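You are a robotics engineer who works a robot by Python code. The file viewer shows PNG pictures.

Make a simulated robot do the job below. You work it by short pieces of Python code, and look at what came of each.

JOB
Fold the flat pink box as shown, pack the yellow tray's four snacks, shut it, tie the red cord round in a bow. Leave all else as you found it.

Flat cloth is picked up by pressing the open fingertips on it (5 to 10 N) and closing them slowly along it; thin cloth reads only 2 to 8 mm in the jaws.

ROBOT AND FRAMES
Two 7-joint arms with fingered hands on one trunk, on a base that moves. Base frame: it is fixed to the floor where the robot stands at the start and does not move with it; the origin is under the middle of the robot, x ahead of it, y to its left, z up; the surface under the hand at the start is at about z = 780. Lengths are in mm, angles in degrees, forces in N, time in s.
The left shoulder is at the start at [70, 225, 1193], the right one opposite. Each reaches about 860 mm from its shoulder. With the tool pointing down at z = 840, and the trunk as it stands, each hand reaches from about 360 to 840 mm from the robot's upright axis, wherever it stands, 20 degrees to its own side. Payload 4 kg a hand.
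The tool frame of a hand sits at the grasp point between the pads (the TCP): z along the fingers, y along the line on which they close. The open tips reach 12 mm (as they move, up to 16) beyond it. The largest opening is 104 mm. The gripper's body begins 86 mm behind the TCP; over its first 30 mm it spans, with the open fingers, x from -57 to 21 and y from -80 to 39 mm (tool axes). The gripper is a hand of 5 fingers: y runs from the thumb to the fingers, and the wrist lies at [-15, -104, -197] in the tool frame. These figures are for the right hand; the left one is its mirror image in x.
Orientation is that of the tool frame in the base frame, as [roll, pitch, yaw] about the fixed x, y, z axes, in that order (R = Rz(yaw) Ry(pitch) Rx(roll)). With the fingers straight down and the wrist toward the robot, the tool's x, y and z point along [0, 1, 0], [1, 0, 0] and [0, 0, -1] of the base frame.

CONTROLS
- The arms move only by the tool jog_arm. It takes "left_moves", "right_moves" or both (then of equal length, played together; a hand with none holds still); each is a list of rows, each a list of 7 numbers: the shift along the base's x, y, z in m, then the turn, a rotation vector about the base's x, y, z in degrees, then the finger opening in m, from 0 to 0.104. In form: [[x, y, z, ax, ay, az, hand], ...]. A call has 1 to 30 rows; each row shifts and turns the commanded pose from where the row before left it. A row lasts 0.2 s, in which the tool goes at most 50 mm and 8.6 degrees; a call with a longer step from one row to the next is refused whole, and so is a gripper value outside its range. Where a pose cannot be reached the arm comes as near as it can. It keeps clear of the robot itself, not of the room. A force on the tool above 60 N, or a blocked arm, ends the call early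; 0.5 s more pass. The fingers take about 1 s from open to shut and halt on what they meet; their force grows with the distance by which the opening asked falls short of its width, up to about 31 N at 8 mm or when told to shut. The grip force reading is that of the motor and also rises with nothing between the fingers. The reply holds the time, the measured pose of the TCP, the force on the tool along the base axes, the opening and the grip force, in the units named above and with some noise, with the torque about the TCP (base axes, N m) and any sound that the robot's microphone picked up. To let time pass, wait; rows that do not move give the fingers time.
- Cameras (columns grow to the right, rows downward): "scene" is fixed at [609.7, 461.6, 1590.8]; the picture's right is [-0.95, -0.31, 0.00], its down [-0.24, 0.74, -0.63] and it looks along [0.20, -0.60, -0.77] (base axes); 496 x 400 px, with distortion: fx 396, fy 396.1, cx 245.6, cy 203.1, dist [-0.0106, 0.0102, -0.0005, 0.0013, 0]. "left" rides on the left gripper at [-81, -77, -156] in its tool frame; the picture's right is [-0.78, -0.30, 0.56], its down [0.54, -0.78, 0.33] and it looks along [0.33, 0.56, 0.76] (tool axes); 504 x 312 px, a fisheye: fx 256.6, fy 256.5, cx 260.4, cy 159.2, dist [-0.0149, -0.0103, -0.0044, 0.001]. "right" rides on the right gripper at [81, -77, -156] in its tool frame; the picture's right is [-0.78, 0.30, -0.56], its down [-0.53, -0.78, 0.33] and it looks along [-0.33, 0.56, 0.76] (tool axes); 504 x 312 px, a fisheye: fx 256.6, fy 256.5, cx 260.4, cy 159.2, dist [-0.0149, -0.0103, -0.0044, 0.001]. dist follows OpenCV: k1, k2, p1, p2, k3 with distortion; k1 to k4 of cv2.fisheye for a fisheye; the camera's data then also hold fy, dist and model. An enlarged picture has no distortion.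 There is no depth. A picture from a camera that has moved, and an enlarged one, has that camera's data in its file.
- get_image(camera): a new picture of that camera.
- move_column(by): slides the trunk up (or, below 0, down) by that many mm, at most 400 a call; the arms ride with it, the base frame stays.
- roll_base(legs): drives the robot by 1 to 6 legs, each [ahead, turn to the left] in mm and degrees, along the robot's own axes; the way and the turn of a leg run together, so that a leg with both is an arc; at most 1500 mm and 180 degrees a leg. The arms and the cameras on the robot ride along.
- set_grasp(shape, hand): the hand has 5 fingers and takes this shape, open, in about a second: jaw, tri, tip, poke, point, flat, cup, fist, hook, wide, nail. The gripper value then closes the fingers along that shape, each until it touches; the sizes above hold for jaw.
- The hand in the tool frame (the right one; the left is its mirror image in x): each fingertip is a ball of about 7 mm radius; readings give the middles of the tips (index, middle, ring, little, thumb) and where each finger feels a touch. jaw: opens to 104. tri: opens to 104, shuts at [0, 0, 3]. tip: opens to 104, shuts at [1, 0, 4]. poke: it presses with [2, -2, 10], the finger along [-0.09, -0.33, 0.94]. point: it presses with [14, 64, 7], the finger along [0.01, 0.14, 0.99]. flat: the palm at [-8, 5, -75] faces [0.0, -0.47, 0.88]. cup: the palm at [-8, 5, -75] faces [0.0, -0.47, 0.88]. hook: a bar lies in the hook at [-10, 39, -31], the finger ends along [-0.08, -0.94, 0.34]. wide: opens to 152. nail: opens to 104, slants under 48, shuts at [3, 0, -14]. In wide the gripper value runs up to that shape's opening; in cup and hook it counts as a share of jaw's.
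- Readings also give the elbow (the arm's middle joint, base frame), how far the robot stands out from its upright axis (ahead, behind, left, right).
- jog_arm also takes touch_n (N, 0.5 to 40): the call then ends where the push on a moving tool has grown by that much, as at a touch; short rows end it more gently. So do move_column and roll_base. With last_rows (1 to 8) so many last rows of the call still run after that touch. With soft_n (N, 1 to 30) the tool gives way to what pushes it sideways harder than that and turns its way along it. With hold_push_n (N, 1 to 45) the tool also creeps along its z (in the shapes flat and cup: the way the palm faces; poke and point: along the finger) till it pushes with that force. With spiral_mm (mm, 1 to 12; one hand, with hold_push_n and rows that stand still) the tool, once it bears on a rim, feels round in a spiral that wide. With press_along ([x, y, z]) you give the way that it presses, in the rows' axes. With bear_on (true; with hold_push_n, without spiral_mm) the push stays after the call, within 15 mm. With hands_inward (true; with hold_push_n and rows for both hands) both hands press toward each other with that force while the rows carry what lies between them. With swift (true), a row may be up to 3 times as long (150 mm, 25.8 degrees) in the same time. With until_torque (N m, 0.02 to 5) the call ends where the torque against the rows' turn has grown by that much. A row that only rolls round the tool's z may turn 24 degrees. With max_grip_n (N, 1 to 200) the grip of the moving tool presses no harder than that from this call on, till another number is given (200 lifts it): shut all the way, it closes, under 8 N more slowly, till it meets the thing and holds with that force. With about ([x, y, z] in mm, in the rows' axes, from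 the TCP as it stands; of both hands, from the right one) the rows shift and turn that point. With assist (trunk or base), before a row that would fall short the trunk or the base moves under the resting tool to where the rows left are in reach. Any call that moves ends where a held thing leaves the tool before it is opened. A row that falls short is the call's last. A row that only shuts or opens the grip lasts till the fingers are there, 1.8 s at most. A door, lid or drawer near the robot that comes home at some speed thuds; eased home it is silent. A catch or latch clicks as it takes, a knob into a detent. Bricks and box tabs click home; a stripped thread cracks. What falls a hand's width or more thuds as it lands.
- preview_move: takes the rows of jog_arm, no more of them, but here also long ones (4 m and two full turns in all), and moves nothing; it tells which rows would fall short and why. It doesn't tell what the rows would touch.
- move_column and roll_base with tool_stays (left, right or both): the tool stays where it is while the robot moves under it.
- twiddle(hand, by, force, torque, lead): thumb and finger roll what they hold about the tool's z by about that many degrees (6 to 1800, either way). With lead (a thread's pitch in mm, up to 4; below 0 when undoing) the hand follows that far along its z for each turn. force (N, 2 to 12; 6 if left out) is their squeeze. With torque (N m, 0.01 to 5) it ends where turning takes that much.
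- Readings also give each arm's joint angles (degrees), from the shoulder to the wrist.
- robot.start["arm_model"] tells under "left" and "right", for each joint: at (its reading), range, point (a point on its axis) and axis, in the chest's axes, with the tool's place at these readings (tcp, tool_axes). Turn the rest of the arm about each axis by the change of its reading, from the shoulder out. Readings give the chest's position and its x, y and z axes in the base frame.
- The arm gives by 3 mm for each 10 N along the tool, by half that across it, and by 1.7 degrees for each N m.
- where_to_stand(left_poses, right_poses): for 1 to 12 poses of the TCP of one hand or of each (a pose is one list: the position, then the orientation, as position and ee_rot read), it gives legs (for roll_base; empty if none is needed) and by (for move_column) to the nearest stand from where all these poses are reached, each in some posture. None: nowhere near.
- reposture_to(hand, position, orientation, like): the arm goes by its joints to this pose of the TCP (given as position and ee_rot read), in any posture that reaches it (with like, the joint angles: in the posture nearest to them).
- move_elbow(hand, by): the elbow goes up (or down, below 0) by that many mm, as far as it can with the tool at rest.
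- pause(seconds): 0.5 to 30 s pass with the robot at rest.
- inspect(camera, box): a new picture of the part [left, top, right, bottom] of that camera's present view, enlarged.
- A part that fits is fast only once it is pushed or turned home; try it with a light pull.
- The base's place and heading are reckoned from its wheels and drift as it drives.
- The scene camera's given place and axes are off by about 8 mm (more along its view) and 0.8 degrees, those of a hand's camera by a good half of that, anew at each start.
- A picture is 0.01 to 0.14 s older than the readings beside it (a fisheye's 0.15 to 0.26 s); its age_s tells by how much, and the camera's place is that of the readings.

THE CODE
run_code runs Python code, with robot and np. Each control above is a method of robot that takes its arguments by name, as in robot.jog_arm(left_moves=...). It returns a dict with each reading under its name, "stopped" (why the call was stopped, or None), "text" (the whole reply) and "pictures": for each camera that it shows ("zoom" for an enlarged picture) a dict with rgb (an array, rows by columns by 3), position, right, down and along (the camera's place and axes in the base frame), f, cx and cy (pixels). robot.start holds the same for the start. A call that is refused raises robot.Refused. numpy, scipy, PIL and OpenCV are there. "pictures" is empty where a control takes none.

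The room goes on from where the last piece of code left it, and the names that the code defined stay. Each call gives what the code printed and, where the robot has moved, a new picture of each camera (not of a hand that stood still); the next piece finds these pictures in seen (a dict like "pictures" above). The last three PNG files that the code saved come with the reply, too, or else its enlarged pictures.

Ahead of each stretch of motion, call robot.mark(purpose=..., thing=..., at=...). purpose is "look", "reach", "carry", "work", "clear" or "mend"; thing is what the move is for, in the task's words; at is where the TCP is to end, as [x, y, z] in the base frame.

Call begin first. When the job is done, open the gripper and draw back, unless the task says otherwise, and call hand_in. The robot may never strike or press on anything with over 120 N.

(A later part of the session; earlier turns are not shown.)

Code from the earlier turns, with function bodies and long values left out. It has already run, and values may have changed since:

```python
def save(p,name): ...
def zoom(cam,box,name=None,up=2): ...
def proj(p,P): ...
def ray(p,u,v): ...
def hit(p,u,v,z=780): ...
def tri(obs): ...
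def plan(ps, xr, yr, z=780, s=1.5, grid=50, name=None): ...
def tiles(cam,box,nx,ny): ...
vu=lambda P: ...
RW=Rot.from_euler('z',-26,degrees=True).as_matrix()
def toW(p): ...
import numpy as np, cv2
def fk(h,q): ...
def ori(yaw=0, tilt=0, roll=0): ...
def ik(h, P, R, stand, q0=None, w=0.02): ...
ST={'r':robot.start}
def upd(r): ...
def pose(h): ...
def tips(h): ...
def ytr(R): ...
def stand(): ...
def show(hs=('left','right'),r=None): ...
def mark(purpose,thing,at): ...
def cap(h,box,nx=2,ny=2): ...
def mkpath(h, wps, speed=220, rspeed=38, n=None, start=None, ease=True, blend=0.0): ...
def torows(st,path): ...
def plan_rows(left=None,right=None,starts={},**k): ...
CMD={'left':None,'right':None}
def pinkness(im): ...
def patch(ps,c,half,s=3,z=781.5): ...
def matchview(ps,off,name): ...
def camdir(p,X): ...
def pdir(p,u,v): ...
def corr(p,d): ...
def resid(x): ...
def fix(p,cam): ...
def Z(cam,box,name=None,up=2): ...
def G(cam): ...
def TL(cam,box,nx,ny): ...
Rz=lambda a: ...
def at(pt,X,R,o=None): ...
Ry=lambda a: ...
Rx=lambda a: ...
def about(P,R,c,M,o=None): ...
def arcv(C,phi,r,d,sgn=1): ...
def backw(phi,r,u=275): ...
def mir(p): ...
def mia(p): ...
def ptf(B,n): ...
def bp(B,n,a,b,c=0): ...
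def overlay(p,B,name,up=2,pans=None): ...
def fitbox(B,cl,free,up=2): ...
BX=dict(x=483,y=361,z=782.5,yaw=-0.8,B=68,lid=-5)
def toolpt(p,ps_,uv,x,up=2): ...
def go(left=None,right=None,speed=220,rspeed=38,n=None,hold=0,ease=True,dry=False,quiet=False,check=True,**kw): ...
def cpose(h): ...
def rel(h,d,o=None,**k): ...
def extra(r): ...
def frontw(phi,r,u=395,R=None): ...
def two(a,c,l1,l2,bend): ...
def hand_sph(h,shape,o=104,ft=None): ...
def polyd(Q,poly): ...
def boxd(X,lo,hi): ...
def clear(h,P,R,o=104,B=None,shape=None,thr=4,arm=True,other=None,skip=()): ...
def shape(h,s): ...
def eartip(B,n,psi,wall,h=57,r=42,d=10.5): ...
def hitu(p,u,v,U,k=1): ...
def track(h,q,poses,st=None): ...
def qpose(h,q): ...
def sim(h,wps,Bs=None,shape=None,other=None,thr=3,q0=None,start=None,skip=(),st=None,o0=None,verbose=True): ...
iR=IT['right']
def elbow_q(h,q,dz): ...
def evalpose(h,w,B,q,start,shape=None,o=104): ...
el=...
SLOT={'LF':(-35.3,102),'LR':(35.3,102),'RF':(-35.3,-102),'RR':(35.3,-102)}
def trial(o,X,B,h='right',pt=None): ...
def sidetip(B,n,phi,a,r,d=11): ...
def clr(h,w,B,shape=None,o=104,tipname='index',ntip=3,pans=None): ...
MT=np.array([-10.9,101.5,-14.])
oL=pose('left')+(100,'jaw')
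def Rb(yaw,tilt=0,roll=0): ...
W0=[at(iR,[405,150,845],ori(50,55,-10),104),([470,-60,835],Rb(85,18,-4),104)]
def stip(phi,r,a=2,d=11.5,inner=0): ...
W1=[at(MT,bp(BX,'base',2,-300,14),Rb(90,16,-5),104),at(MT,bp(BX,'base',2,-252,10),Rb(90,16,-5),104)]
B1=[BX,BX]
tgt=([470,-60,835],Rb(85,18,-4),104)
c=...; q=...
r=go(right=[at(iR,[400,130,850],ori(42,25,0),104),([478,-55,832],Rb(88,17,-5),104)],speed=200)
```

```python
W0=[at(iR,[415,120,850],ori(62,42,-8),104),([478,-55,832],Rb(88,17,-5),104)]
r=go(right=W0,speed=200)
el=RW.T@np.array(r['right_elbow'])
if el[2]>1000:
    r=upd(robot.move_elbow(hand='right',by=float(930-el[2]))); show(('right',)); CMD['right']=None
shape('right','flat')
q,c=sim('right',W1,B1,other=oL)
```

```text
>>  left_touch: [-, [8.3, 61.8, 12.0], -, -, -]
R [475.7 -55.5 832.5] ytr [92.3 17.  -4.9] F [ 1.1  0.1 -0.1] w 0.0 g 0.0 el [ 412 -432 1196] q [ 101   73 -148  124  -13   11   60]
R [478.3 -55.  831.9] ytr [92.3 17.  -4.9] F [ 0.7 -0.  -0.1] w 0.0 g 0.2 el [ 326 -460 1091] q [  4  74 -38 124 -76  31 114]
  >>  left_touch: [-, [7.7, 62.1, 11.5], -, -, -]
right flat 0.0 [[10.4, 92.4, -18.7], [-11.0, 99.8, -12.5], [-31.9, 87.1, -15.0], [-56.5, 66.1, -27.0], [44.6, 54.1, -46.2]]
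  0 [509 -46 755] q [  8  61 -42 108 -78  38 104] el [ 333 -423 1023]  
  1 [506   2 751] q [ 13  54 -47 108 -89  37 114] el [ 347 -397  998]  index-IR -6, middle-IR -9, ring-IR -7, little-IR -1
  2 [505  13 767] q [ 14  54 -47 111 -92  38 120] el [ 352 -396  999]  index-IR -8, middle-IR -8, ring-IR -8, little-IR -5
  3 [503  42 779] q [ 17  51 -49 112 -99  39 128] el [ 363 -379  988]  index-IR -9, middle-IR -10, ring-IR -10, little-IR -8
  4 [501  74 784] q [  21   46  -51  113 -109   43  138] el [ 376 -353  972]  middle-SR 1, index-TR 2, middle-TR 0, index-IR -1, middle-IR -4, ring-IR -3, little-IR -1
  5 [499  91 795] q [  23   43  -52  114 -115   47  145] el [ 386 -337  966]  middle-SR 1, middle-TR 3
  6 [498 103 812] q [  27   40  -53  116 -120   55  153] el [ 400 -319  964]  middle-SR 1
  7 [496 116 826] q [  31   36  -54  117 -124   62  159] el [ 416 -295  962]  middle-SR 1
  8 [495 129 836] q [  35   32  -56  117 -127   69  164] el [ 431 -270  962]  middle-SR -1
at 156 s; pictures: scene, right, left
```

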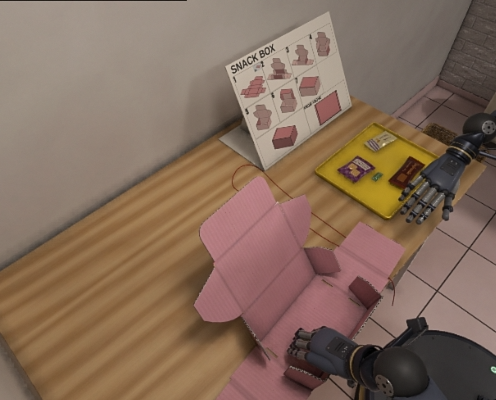

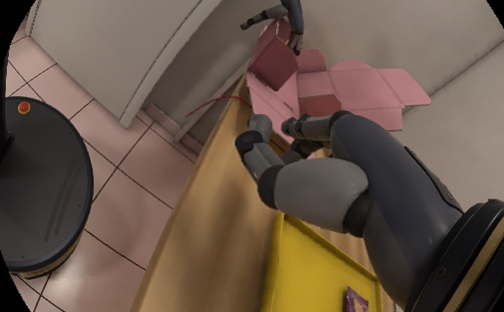

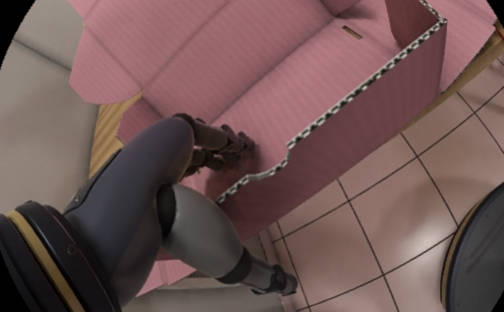

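```python
W1=[at(MT,bp(BX,'base',2,-300,12),Rb(90,17,-5),104),at(MT,bp(BX,'base',2,-256,9),Rb(90,17,-5),104)];B1=[BX,BX]
for phi,r_,t in[(18,142,17),(30,125,17),(42,98,15),(54,72,12),(66,68,8),(80,68,4),(92,68,0)]:
    X,C=stip(phi,r_); C['SR']=min(phi,90); W1.append(at(MT,X,Rb(90,t,-5),104)); B1.append(C)
r=go(right=W1[:2],speed=110)
mark('work','right side wall',W1[-1][0])
r=go(right=W1[2:6],speed=80,hold=2); show(('left',))
ps=Z('scene',[240,190,460,380]); overlay(ps,B1[5],'a.png',up=1.5)
pl=Z('left',[300,0,504,170]); overlay(pl,B1[5],'b.png',up=1.5)
```

```text
>>  left_touch: [-, [8.2, 62.8, 11.0], -, -, -]
R [507.2  -1.5 747.1] ytr [93.9 16.7 -5.3] F [-0.1 -0.6  0. ] w 0.0 g 0.0 el [ 349 -398  998] q [ 12  55 -47 107 -86  36 112]
  >>  left_touch: [-, [7.9, 61.7, 11.2], -, -, [-8.9, -23.9, -67.3]] | right_touch: [-, [-15.0, 113.9, -18.0], -, -, -] | Lmean [ 0.17  0.13 13.94] | Rmean [ 0.1  -1.04 -1.32]
R [499.6  91.5 797.1] ytr [93.9 11.6 -4.8] F [ 0.4 -1.  -0.8] w 0.0 g 0.0 el [ 389 -336  965] q [  24   43  -52  114 -115   48  146]
L [426.3 389.7 794.9] ytr [ 0.3 -0.9  0.5] F [-0.  -0.4 13.8] w 93.8 g 0.0 el [ 24 468 938] q [ -9  40 -11 126  28 -68  16]
at 163 s; pictures: scene, right, a.png, b.png
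```

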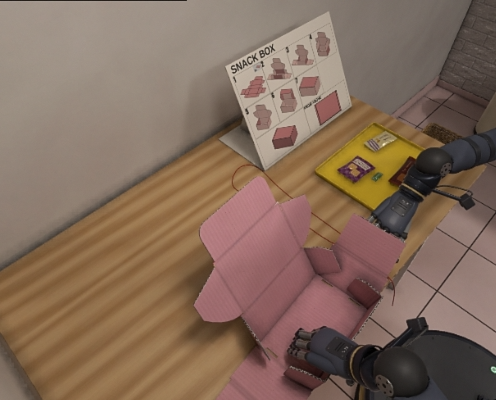

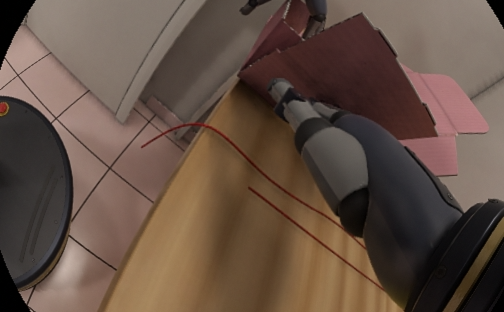

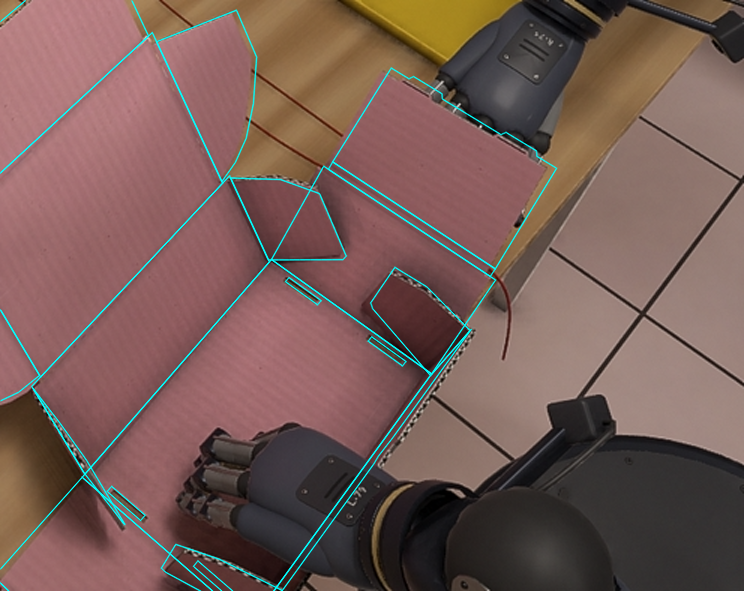

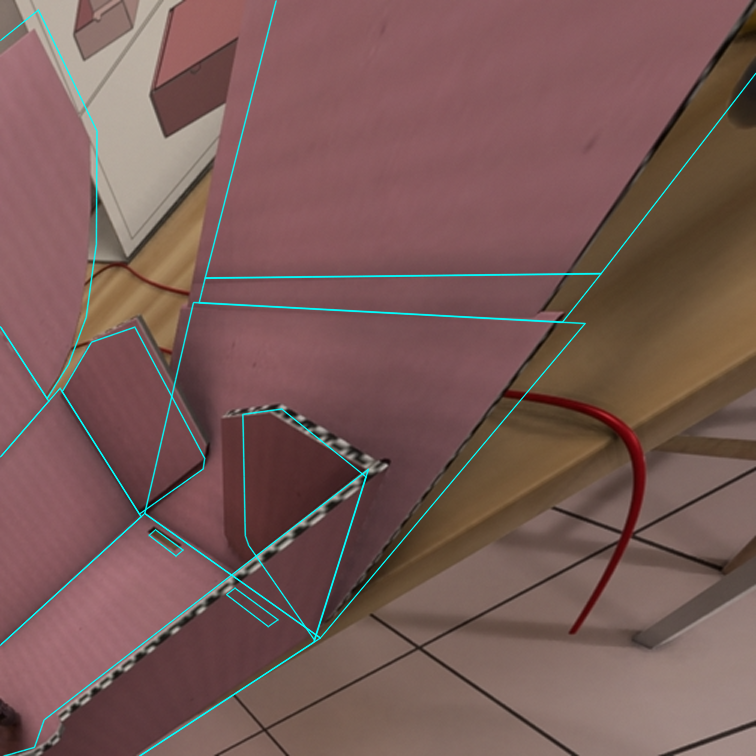

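```python
r=go(right=W1[6:],speed=60,hold=3); show(('left',))
BX.update(SR=89,FR=90,BR=90,F=82)
ps=Z('scene',[260,200,420,350]); overlay(ps,BX,'a.png',up=2)
pl=Z('left',[300,0,504,170]); overlay(pl,BX,'b.png',up=1.5)
```

```text
>>  left_touch: [-, [7.7, 61.7, 10.9], -, -, -] | right_touch: [-, [-6.0, 113.2, -16.9], -, -, -] | Lmean [-0.    0.41 13.83] | Rmean [-0.03 -5.26  0.25]
R [494.8 128.1 838.3] ytr [94.   0.5 -5.3] F [-0.4 -6.7  0.5] w 0.0 g 0.0 el [ 427 -270  960] q [  34   32  -55  117 -127   69  163]
L [426.  389.7 794.9] ytr [ 0.4 -0.9  0.6] F [-0.3  0.9 14.7] w 97.6 g 0.1 el [ 24 468 938] q [ -9  40 -11 126  28 -68  16]
at 167 s; pictures: scene, right, left, a.png, b.png
```

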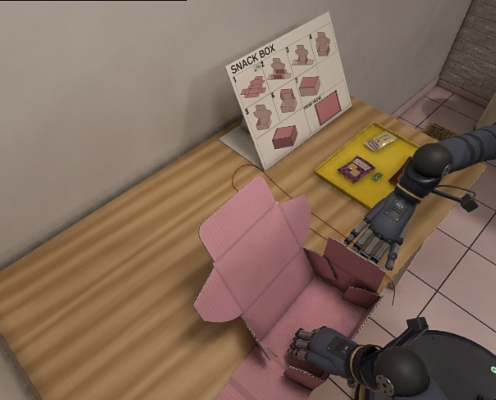

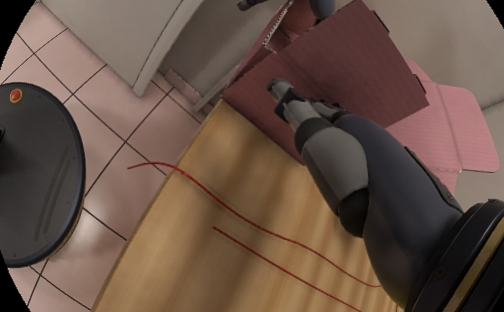

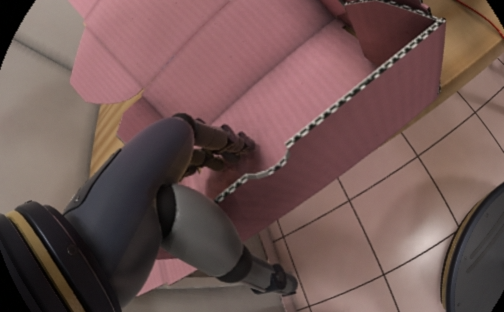

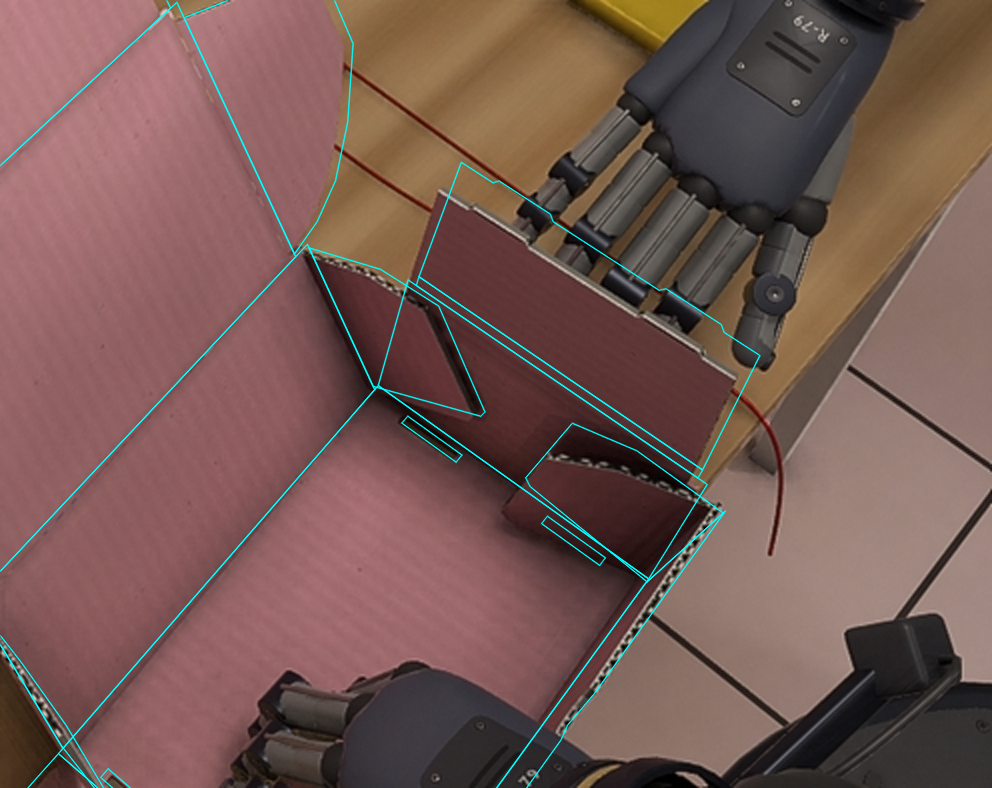

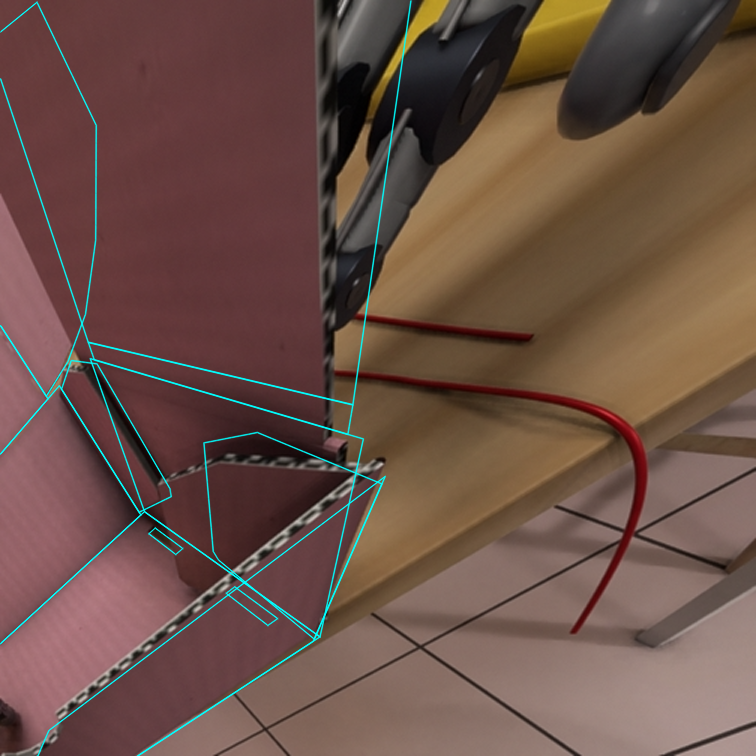

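```python
def jm(h,o): return np.array([-11 if h=='right' else 11,7+o/2,4.])
def innerpt(B,s,g,r=58,d=11,a=-2):
    g=np.radians(g); return bp(B,'base',a,s*(105-r*np.sin(g)+d*np.cos(g)),87+r*np.cos(g)+d*np.sin(g))
WJ=[at(jm('right',104),bp(BX,'base',-2,-185,118),Rb(90,20),104),at(jm('right',104),bp(BX,'base',-2,-150,140),Rb(90,16),104)]
BJ=[dict(BX,SR=62,IR=0),dict(BX,SR=72,IR=10)]
for g,t in[(0,12),(30,8),(60,4),(85,0),(100,0)]:
    WJ.append(at(jm('right',104),innerpt(BX,-1,g),Rb(90,t),104)); BJ.append(dict(BX,SR=90,IR=g))
for g,o in[(120,58),(150,38),(180,10)]:
    WJ.append(at(jm('right',o),innerpt(BX,-1,g),Rb(90,0),o)); BJ.append(dict(BX,SR=90,IR=g,B=88))
Wb=[at(MT,bp(BX,'base',2,-160,100),Rb(90,12,-3),104)]
q,c=sim('right',Wb,dict(BX,SR=68),other=oL); print(clear('right',c[0],c[1],B=dict(BX,SR=58),shape='jaw',arm=False))
q,c=sim('right',WJ,BJ,shape='jaw',other=oL,q0=q,start=c)
```

```text
0 [498  91 848] q [  27   43  -48  119 -112   55  151] el [ 399 -337  975]  index-SR 3, middle-SR 1, ring-SR -0, index-TR -2, middle-TR -1, ring-TR -7, index-IR -8, middle-IR -10, ring-IR -8, little-IR 1
 | 
  0 [491 105 885] q [  26   43  -45  120 -104   52  149] el [ 397 -339  976]  middle-IR -9, ring-IR -5, index-IR 2, little-IR 1
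  1 [489 139 911] q [  34   36  -48  121 -111   60  161] el [ 429 -297  973]  index-IR -3, middle-IR -6, ring-IR -4, little-IR 2
  2 [486 172 920] q [  40   29  -52  118 -116   66  168] el [ 452 -252  974]  index-IR -2, middle-IR -3, ring-IR -2
  3 [484 202 921] q [  42   21  -52  114 -121   73  170] el [ 461 -204  970]  index-IR -1, middle-IR -2, ring-IR -0
  4 [483 227 908] q [  43   14  -53  108 -125   78  170] el [ 458 -165  963]  index-IR -1, middle-IR -1, ring-IR 2
  5 [482 239 890] q [  44   11  -56  104 -128   80  170] el [ 457 -145  964]  index-IR 0, middle-IR -1, ring-IR 3
  6 [482 242 875] q [  42   11  -57  103 -129   78  169] el [ 452 -146  959]  index-IR 0, middle-IR -1
  7 [480 261 855] q [  42    8  -58   98 -131   75  168] el [ 446 -132  954]  index-IR -0, middle-IR -1
  8 [481 254 829] q [  39    9  -59   97 -131   72  166] el [ 439 -142  946]  thumb-SR 1, index-IR -1, middle-IR -1, ring-IR 1
  9 [482 240 816] q [  38   12  -59   98 -131   70  165] el [ 434 -157  941]  thumb-SR 1, little-TR 1, index-IR -3, middle-IR -3, ring-IR -2, little-IR -3
at 167 s; pictures: none, as the robot has not moved
```

```python
mark('work','right inner wall',WJ[-1][0])
r=go(right=[at(MT,bp(BX,'base',2,-150,85),Rb(90,8,-3),104),at(MT,bp(BX,'base',2,-168,104),Rb(90,12,-3),104)],speed=120,quiet=True)
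shape('right','jaw')
r=go(right=WJ[:4],speed=90,hold=2); show(('left',))
ps=Z('scene',[260,200,420,350]); overlay(ps,BJ[3],'a.png',up=1.5)
pl=Z('left',[300,0,504,170]); overlay(pl,BJ[3],'b.png',up=1.5)
```

```text
>>  left_touch: [-, [7.8, 61.4, 11.3], -, -, -]
right jaw 98.9 [[6.3, 54.3, 3.5], [-11.7, 62.6, 4.4], [-27.6, 64.6, -1.8], [-44.3, 59.0, -21.6], [11.1, -52.2, 3.9]]
  >>  left_touch: [-, [8.1, 61.8, 10.8], -, -, -] | right_touch: [[10.0, 64.3, 8.4], [-10.2, 64.0, 10.0], -, -, -] | Lmean [ 0.64  0.36 13.71] | Rmean [ 0.75 -1.79  0.36]
R [485.6 200.7 921.1] ytr [94.   8.4  0.1] F [ 0.4 -1.6  1.6] w 101.8 g 0.0 el [ 468 -213  977] q [  44   23  -54  114 -119   71  171]
L [426.3 389.7 794.9] ytr [ 0.3 -0.9  0.5] F [ 0.2 -0.6 14.2] w 97.5 g 0.1 el [ 25 468 939] q [ -9  40 -11 126  28 -68  16]
at 172 s; pictures: scene, right, a.png, b.png
```

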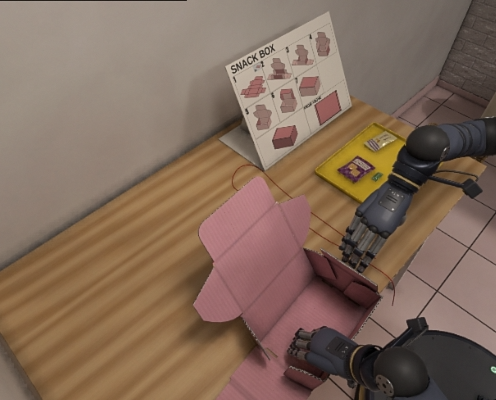

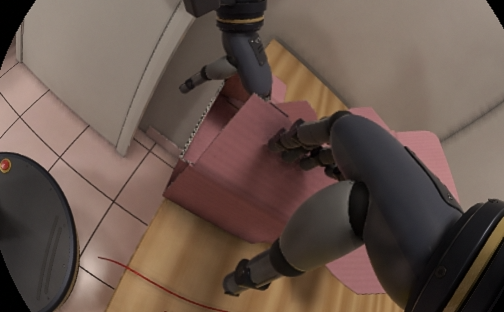

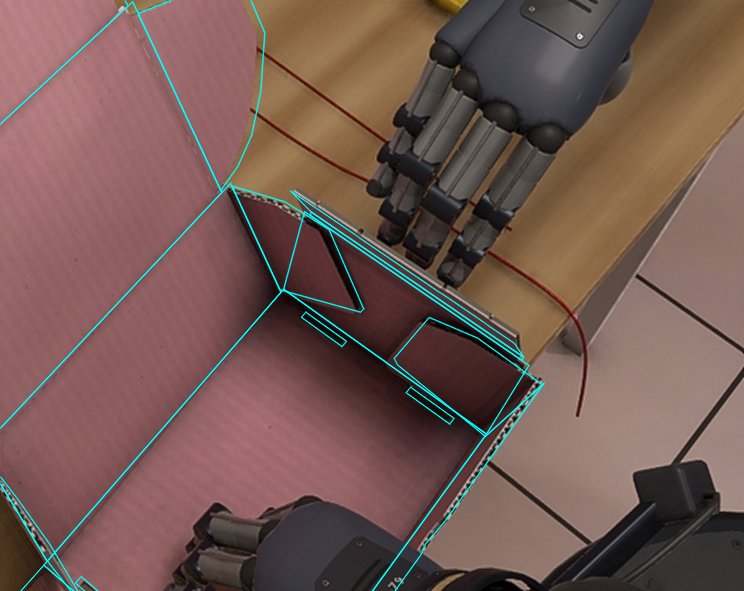

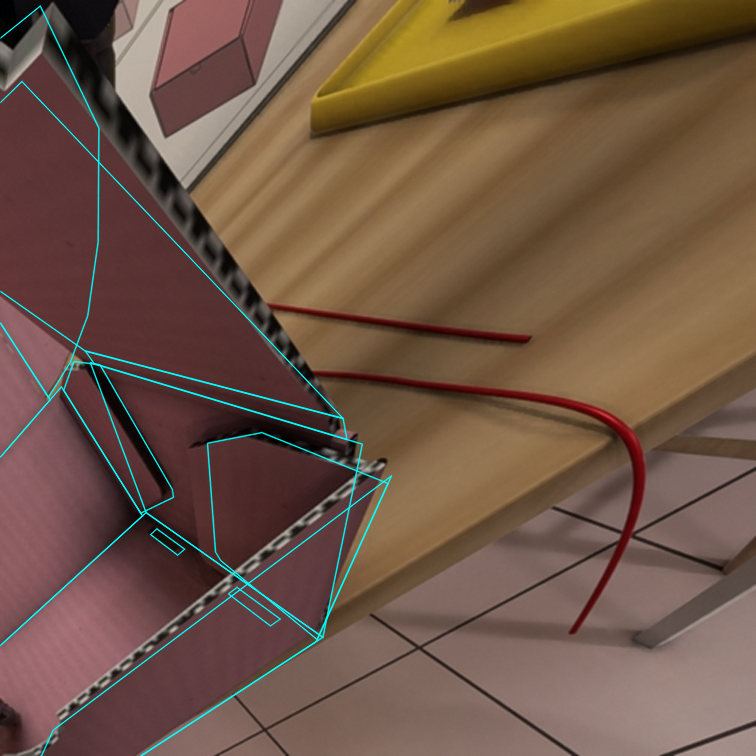

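```python
r=go(right=WJ[4:7],speed=70,hold=2); show(('left',))
C=dict(BX,SR=90,IR=98)
pr=Z('right',[130,60,350,260]); overlay(pr,C,'a.png',up=1.5)
pl=Z('left',[300,0,504,170]); overlay(pl,C,'b.png',up=1.5)
```

```text
>>  left_touch: [-, [7.6, 63.2, 11.6], -, -, [-8.7, -23.5, -67.0]] | right_touch: [-, [-8.2, 62.3, 11.3], -, -, -] | Lmean [-0.98  0.88 12.88] | Rmean [ 0.16 -4.16 13.67]
R [481.7 242.4 881.5] ytr [94.1  2.2 -0.5] F [-0.9 -4.8 14. ] w 103.9 g 0.1 el [ 456 -154  963] q [  43   12  -57  104 -128   75  170]
L [425.7 389.3 795.6] ytr [ 0.2 -0.7  0.7] F [-1.1  1.1 12.6] w 96.6 g 0.0 el [ 26 469 938] q [ -9  40 -11 126  28 -68  16]
at 177 s; pictures: scene, right, left, a.png, b.png
```

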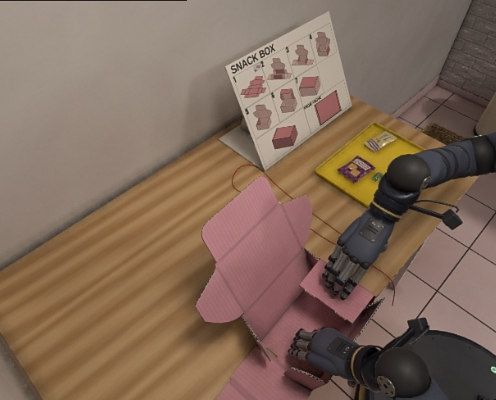

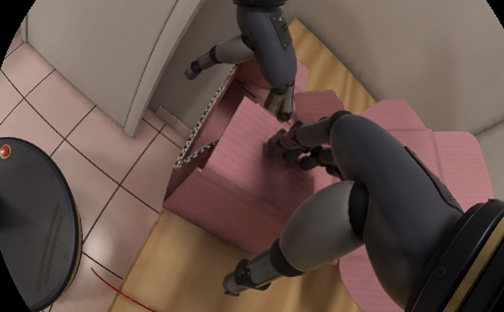

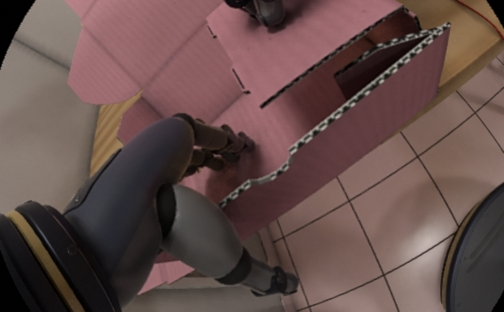

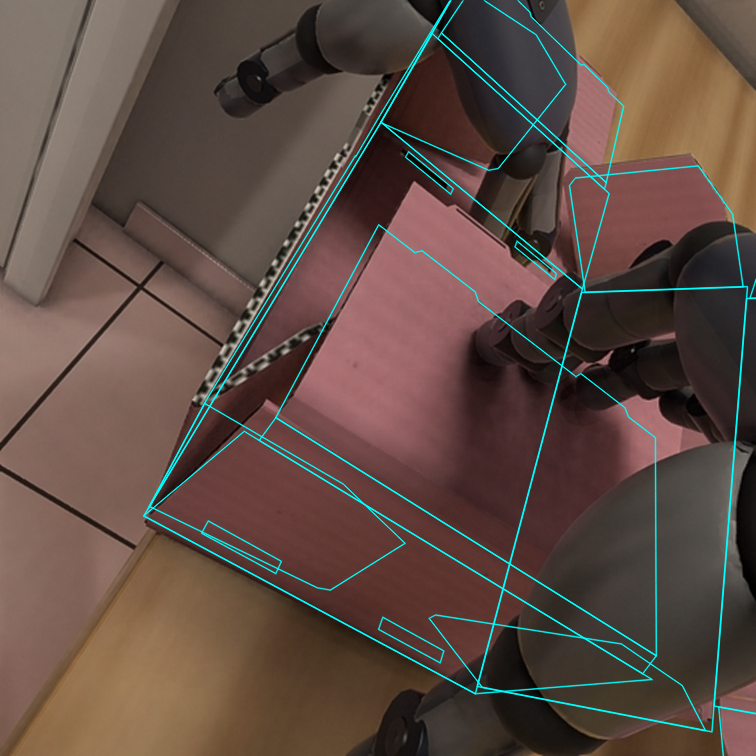

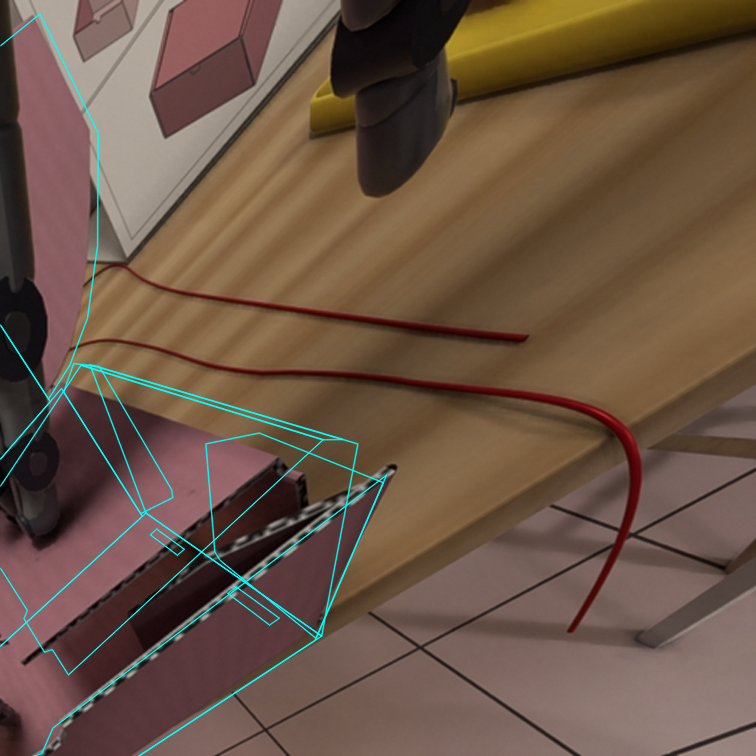

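```python
def inbox(X,B=None):
    R_,t_=ptf(B or BX,'base'); return np.round((np.array(X)-t_)@R_,1)
print(inbox(tips('right')[1]))
mark('mend','right inner wall',at(jm('right',104),innerpt(BX,-1,72,r=44),Rb(90,0))[0])
r=go(right=[at(jm('right',104),bp(BX,'base',-2,-53,102),Rb(90,0),104),at(jm('right',104),innerpt(BX,-1,72,r=44),Rb(90,0),104)],speed=40,hold=3); show(('left',))
C=dict(BX,SR=90,IR=72)
pr=Z('right',[130,60,350,260]); overlay(pr,C,'a.png',up=1.5)
pl=Z('left',[300,0,504,170]); overlay(pl,C,'b.png',up=1.5)
ps=Z('scene',[260,200,420,350]); overlay(ps,C,'c.png',up=1.5)
```

```text
[ -2.4 -44.   97. ]
  >>  left_touch: [-, [7.9, 61.6, 12.3], -, -, [-9.1, -23.1, -68.4]] | right_touch: [-, [-7.0, 60.9, 11.8], -, -, -] | Lmean [ 2.18  0.27 13.99] | Rmean [ 0.53 -0.68  0.94]
R [484.6 219.  896.6] ytr [94.1  0.3  0. ] F [ 0.7 -1.4  1. ] w 101.3 g 0.0 el [ 452 -158  957] q [  41   13  -52  107 -127   82  169]
L [426.5 390.4 795.2] ytr [ 0.3 -0.7  0.4] F [ 1.7  0.5 14.1] w 94.0 g 0.0 el [ 29 468 941] q [ -9  40 -11 126  28 -68  16]
at 180 s; pictures: scene, right, a.png, b.png, c.png
```

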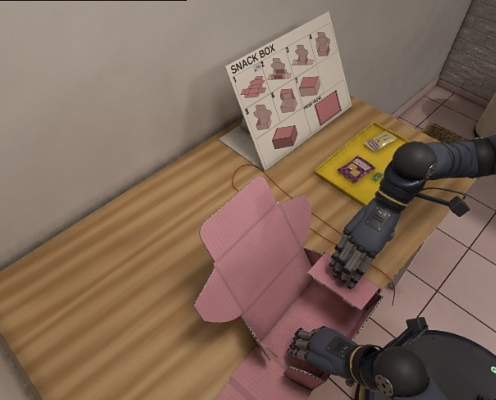

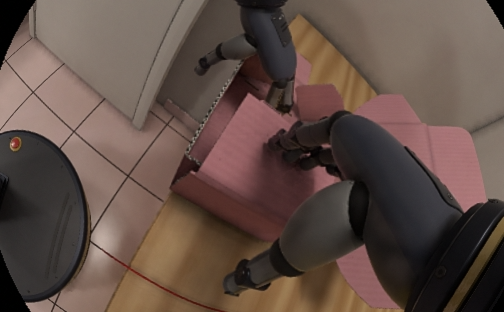

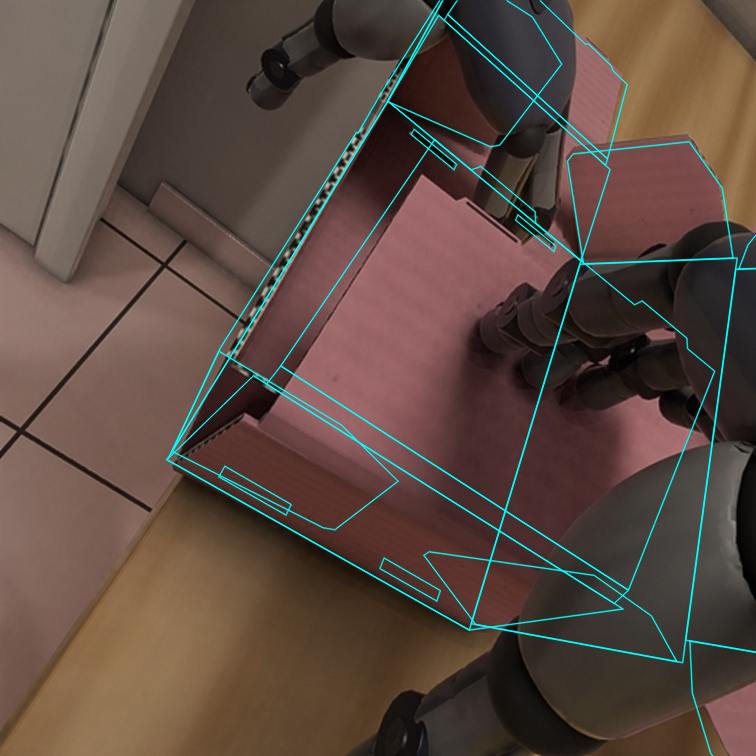

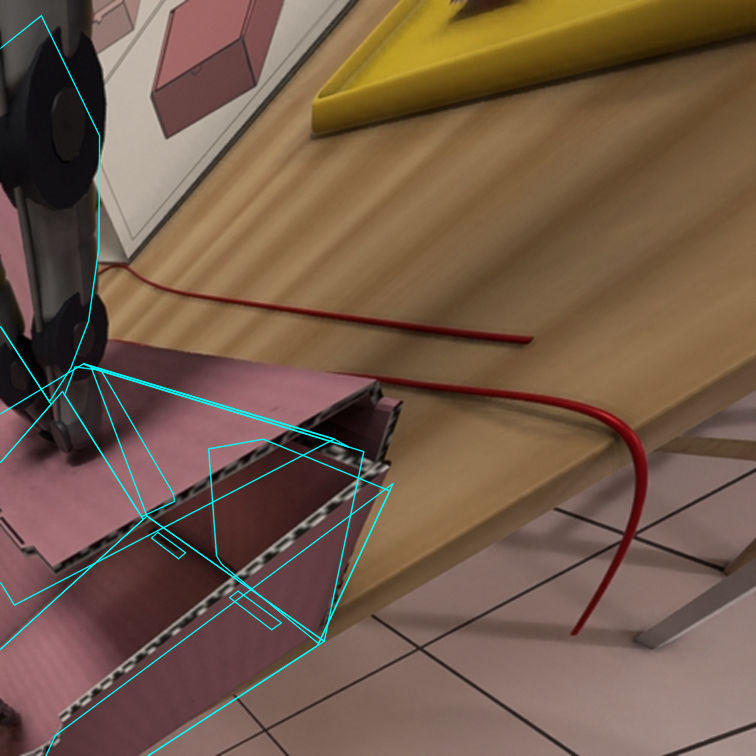

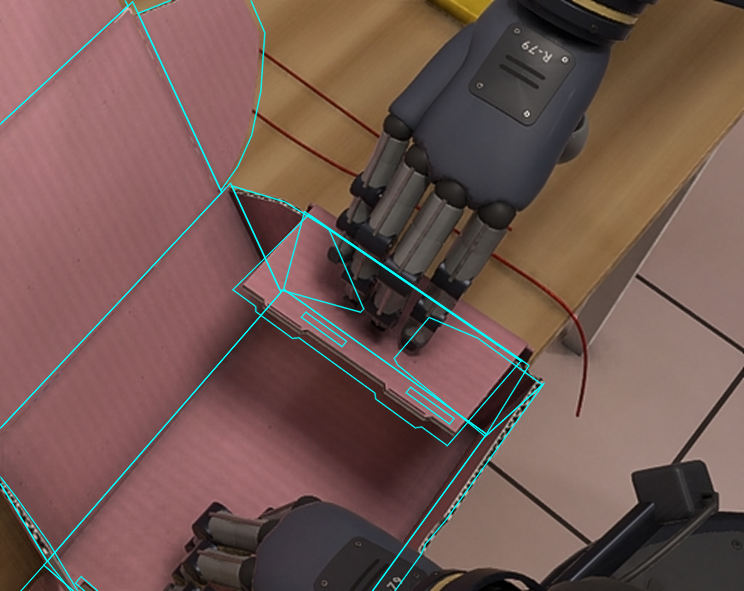

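```python
BX.update(SR=87,IR=88,FR=87,BR=87,F=82,B=56,lid=0,FL=75,BL=73)
oR=(at(jm('right',104),bp(BX,'base',-2,-57,103),Rb(90,0))[0],Rb(90,0),104,'jaw')
IJ=np.array([-6,59,3.])   # left index tip, open jaw
def flaptip(B,wall,lid=0,DL=0,rad=168,b=150,d=12):
    C=dict(B,B=wall,lid=lid,DL=DL); return bp(C,'DL',67.5+rad,b,-d),C
P,R=pose('left')
Rk=Rb(0,12)
X,C=flaptip(BX,56,d=20); Xa,_=flaptip(BX,56,rad=168,b=200,d=20)
WL=[(P+[-3,0,40],R,104),(P+[-8,10,108],Rb(-2,2),104),at(IJ,Xa+[-45,5,35],Rk,104),at(IJ,Xa,Rk,104),at(IJ,X,Rk,104)]
q,c=sim('left',WL,BX,other=oR)
WM=[];BM=[]
for wall,lid,DL in[(56,0,0),(64,5,4),(74,8,6),(83,10,8),(89,12,9)]:
    X,C=flaptip(BX,wall,lid,DL); WM.append(at(IJ,X,Rb(0,12-(wall-56)*0.1),104)); BM.append(C)
q,c=sim('left',WM,BM,other=oR,q0=q,start=c)
print(clear('right',oR[0],oR[1],B=BM[-1],arm=False))
```

```text
0 [424 390 835] q [ -6  42  -8 131  32 -74  18] el [ 33 481 947]  
  1 [419 400 903] q [ -4  46  -1 138  39 -81  21] el [ 41 501 964]  
  2 [548 566 937] q [ 18  47  -1 102  52 -66  -1] el [120 529 988]  upper-handle 10, fore-handle 12
  3 [593 561 902] q [ 25  42  -8  92  48 -62  -4] el [159 512 976]  upper-handle 14, fore-handle 19
  4 [596 511 902] q [ 23  38 -10  99  41 -65   3] el [163 499 962]  index-DL -7, middle-DL -2
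  0 [590 511 906] q [ 23  39  -9 101  41 -65   4] el [157 501 963]  index-DL -6, middle-DL -7
  1 [560 509 925] q [ 19  43  -6 107  44 -69   6] el [136 512 970]  upper-handle 32, index-DL -7, middle-DL -3
  2 [527 507 939] q [ 14  46  -2 114  47 -72   8] el [110 521 977]  upper-handle 21, fore-handle 25, index-DL -8, middle-DL 1
  3 [496 505 944] q [  8  49   3 119  49 -73   9] el [ 83 525 983]  upper-handle 15, fore-handle 20, index-DL -6
  4 [474 504 944] q [  3  50   8 122  51 -73  10] el [ 62 525 985]  upper-handle 14, fore-handle 20, index-DL -4
 | middle-IR -1, index-IR 0, ring-IR 3
at 180 s; pictures: none, as the robot has not moved
```

```python
for dz,yawk in[(0,25),(-45,20),(-45,35)]:
    q0=elbow_q('left',ST['r']['left_joint angles'],dz) if dz else None
    Rk=Rb(yawk,10)
    X,C=flaptip(BX,56,rad=172,b=140,d=18); Xa=X+[-4,0,45]
    WL=[(P+[-3,0,40],R,104),(P+[-8,4,108],Rb(3,2),104),at(IJ,Xa+[-30,-10,12],Rk,104),at(IJ,Xa+[8,0,0],Rk,104),at(IJ,X+[4,0,0],Rk,104)]
    WM=[];BM=[]
    for wall,lid,DL in[(56,0,0),(64,5,3),(74,8,5),(83,10,6),(89,12,7)]:
        X,C=flaptip(BX,wall,lid,DL,rad=172,b=140,d=14); WM.append(at(IJ,X,Rb(yawk,10-(wall-56)*0.2),104)); BM.append(C)
    print(dz,yawk); q,c=sim('left',WL+WM,[BX]*5+BM,other=oR,q0=q0)
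```

```text
0 25
  0 [424 390 835] q [ -6  42  -8 131  32 -74  18] el [ 33 481 947]  
  1 [419 394 903] q [ -2  43  -3 139  33 -85  26] el [ 48 491 952]  
  2 [568 466 965] q [ 29  32 -15 116  16 -93  35] el [200 478 956]  
  3 [606 476 953] q [ 33  30 -18 107  14 -88  33] el [222 471 960]  
  4 [606 476 908] q [ 28  30 -18 105  12 -81  35] el [204 464 946]  index-DL -9, middle-DL -5, ring-DL -8
  5 [599 476 910] q [ 27  30 -18 106  12 -82  35] el [198 466 945]  index-DL -8, middle-DL -8, ring-DL -7
  6 [570 474 931] q [ 26  33 -15 113  16 -88  35] el [187 476 949]  index-DL -8, middle-DL -7, ring-DL -7
  7 [536 472 946] q [ 24  35 -12 119  19 -94  35] el [171 485 952]  index-DL -8, middle-DL -3, ring-DL -7
  8 [505 470 953] q [ 21  37  -9 124  23 -98  35] el [155 492 954]  index-DL -4, middle-DL -2, ring-DL -6
  9 [483 469 954] q [  18   39   -6  127   25 -100   36] el [140 495 954]  index-DL -0, middle-DL -2, ring-DL -5
-45 20
  0 [424 390 835] q [ -7  25   2 131  28 -83   2] el [ 43 402 895]  
  1 [419 394 903] q [ -2  25   5 139  28 -95  10] el [ 70 411 895]  
  2 [566 471 965] q [ 25  22  -3 116  13 -93  17] el [212 427 925]  
  3 [604 481 953] q [ 29  20  -5 107  11 -88  17] el [233 425 933]  
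  4 [604 481 908] q [ 24  20  -6 105  10 -81  17] el [211 416 918]  index-DL -8, middle-DL -4, ring-DL -7
  5 [597 481 910] q [ 23  20  -5 106  10 -82  17] el [206 417 917]  index-DL -8, middle-DL -8, ring-DL -7
  6 [568 479 931] q [ 23  22  -3 112  13 -89  17] el [198 425 918]  index-DL -8, middle-DL -6, ring-DL -7
  7 [534 477 946] q [ 21  24   0 119  16 -95  17] el [186 432 918]  index-DL -7, middle-DL -2, ring-DL -6
  8 [504 475 953] q [  19   25    3  124   19 -100   17] el [173 437 917]  index-DL -4, middle-DL -0, ring-DL -3
  9 [482 474 954] q [  17   26    5  127   21 -103   17] el [161 439 915]  index-DL -0, middle-DL -0, ring-DL -2
-45 35
  0 [424 390 835] q [ -7  25   2 131  28 -83   2] el [ 43 402 895]  
  1 [419 394 903] q [ -2  25   5 139  28 -95  10] el [ 70 411 895]  
  2 [573 457 965] q [  28   16   -9  115   -4 -100   29] el [237 401 923]  
  3 [611 467 953] q [ 32  15 -11 106  -4 -94  30] el [255 399 932]  
  4 [611 467 908] q [ 27  15 -11 104  -6 -87  32] el [233 393 917]  index-DL -9, middle-DL -7, ring-DL -7
  5 [603 467 910] q [ 26  15 -11 105  -6 -88  32] el [228 394 915]  index-DL -8, middle-DL -8, ring-DL -4
  6 [575 465 931] q [ 25  17  -9 112  -3 -95  30] el [222 400 915]  index-DL -8, middle-DL -8, ring-DL -4
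  7 [541 463 946] q [  24   18   -6  118    0 -102   29] el [211 406 913]  index-DL -8, middle-DL -6, ring-DL -5
  8 [510 461 953] q [  22   19   -4  124    2 -107   28] el [200 410 911]  index-DL -4, middle-DL -5, ring-DL -6
  9 [488 460 954] q [  20   20   -2  127    4 -110   27] el [189 411 908]  index-DL 0, middle-DL -4, ring-DL -7
at 180 s; pictures: none, as the robot has not moved
```

```python
r=go(right=[(oR[0],oR[1],104)],speed=40,hold=2)
Rk=Rb(20,10)
X,C=flaptip(BX,56,rad=176,b=151,d=20); Xa=X+[4,0,42]
WL=[(P+[-3,0,40],R,104),(P+[-8,4,108],Rb(3,2),104),at(IJ,Xa+[-30,-10,12],Rk,104),at(IJ,Xa+[6,0,0],Rk,104),at(IJ,X+[4,0,0],Rk,104)]
q,c=sim('left',WL,BX,other=oR)
CMD['left']=None
mark('reach','lid flap',WL[-1][0])
r=go(left=WL,speed=170,hold=2); show(('right',))
ps=Z('scene',[170,160,420,390]); overlay(ps,BX,'a.png',up=2)
pr=Z('right',[130,60,350,260]); overlay(pr,BX,'b.png',up=1.5)
```

```text
>>  left_touch: [-, [8.5, 61.9, 11.1], -, -, -] | right_touch: [-, [-8.4, 61.9, 11.7], -, -, -] | Lmean [ 0.95  0.13 13.6 ] | Rmean [-0.   -0.01  3.7 ]
R [483.  229.7 892.5] ytr [94.2  0.7  0. ] F [ 1.1 -1.   3.5] w 101.9 g 0.0 el [ 447 -151  952] q [  41   11  -53  106 -128   81  168]
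  0 [424 390 835] q [ -6  42  -8 131  32 -74  18] el [ 33 481 947]  
  1 [419 394 903] q [ -2  43  -3 139  33 -85  26] el [ 48 491 952]  
  2 [577 482 964] q [ 29  34 -13 112  21 -88  29] el [195 487 963]  
  3 [613 492 952] q [ 33  32 -16 104  20 -83  27] el [218 480 967]  
  4 [607 492 910] q [ 28  32 -16 103  18 -77  28] el [197 474 952]  index-DL -7, middle-DL 1
  >>  left_touch: [[-7.7, 42.9, -29.0], -, -, -, -] | right_touch: [-, [-7.4, 60.8, 12.1], -, -, -] | Lmean [2.16 1.55 3.17] | Rmean [-1.02 -1.47  3.46]
L [605.1 493.8 904.5] ytr [23.8  8.  -0.3] F [3.  2.8 3.6] w 103.9 g 0.1 el [200 478 954] q [ 28  32 -16 102  20 -78  28]
R [482.5 230.4 890. ] ytr [94.2  0.6  0.1] F [-0.8 -1.7  2.8] w 101.4 g 0.0 el [ 447 -151  952] q [  41   11  -53  106 -128   81  168]
at 186 s; pictures: scene, right, left, a.png, b.png
```

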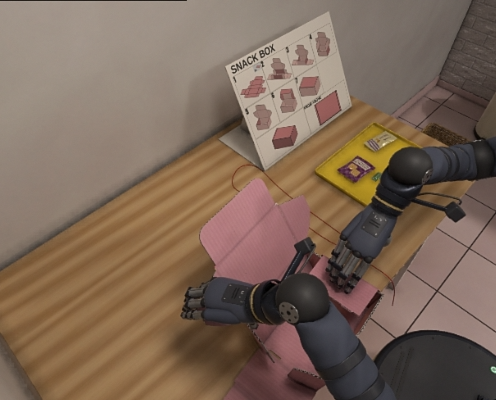

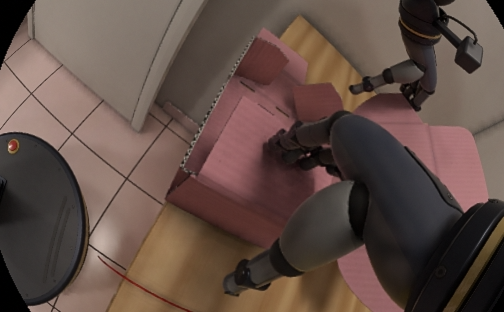

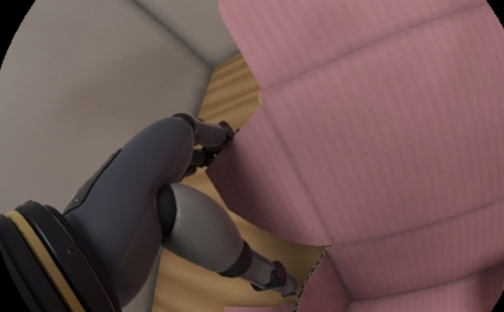

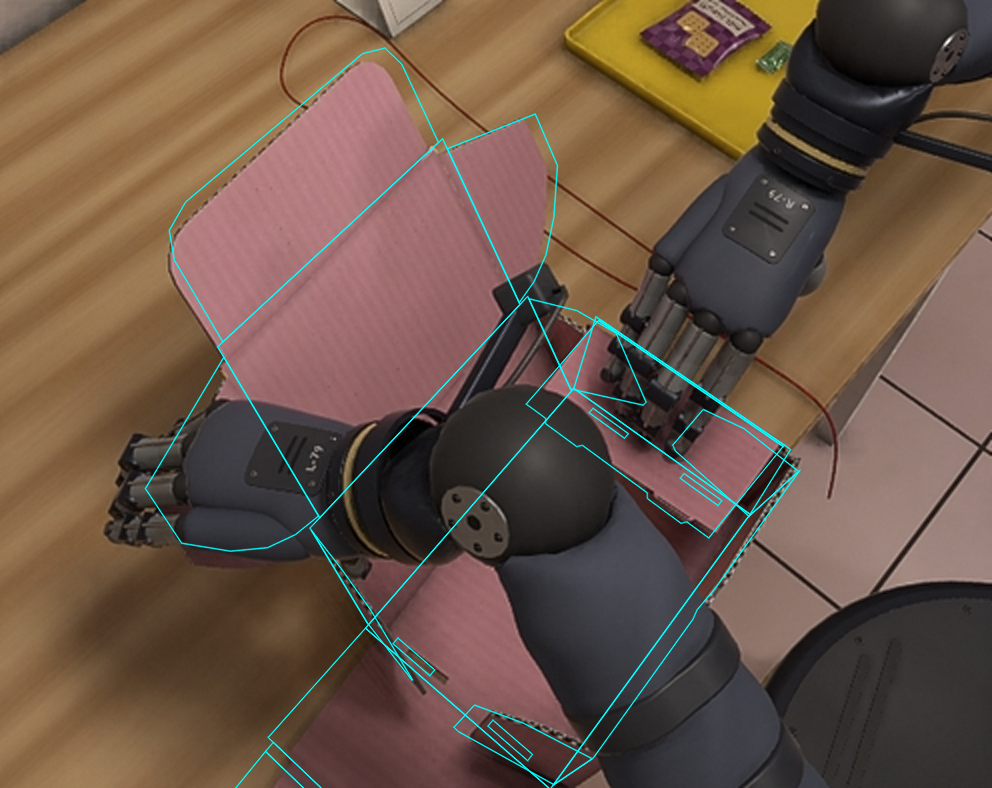

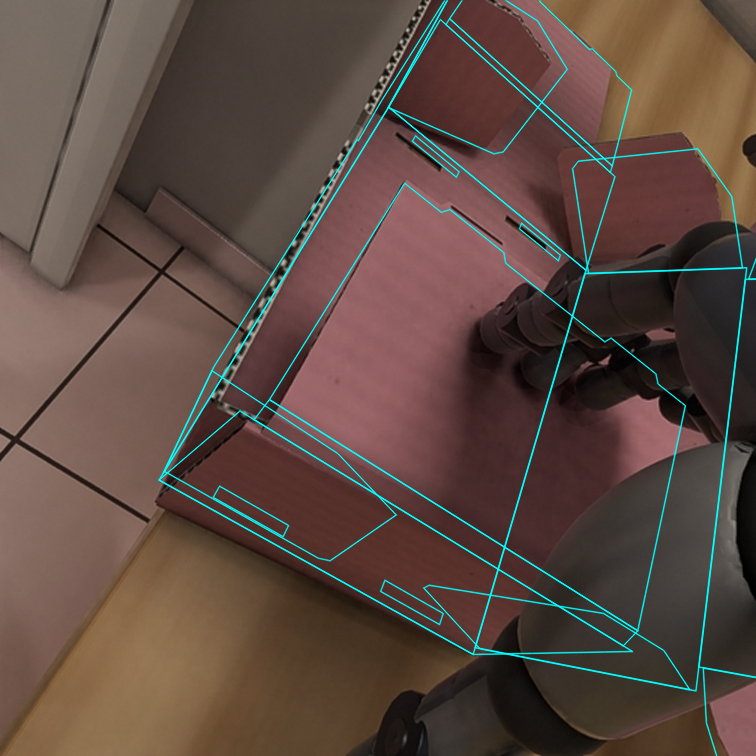

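```python
pl=Z('left',[190,40,420,312]); 
fitbox(BX,[(pr,(420,151),'base',SLOT['LF']),(pr,(527,235),'base',SLOT['LR']),(pr,(163,492),'base',(-68,-110))],['x','y','yaw'],up=1.5)
BX.update(B=55,F=80)
overlay(pl,BX,'a.png',up=1.5); overlay(pr,BX,'b.png',up=1.5)
R_,t_=ptf(BX,'DL'); print(np.round((tips('left')-t_)@R_-[67.5,0,0],1))
```

```text
{'x': 485.1, 'y': 346.6, 'yaw': 6.7} res [1.6 2.3 2.6]
[[178.1 143.4 -31.4]
 [173.3 160.3 -27.4]
 [172.7 175.  -21.6]
 [182.7 189.3  -3.5]
 [ 98.5 114.4  53.3]]
at 186 s; pictures: a.png, b.png
```

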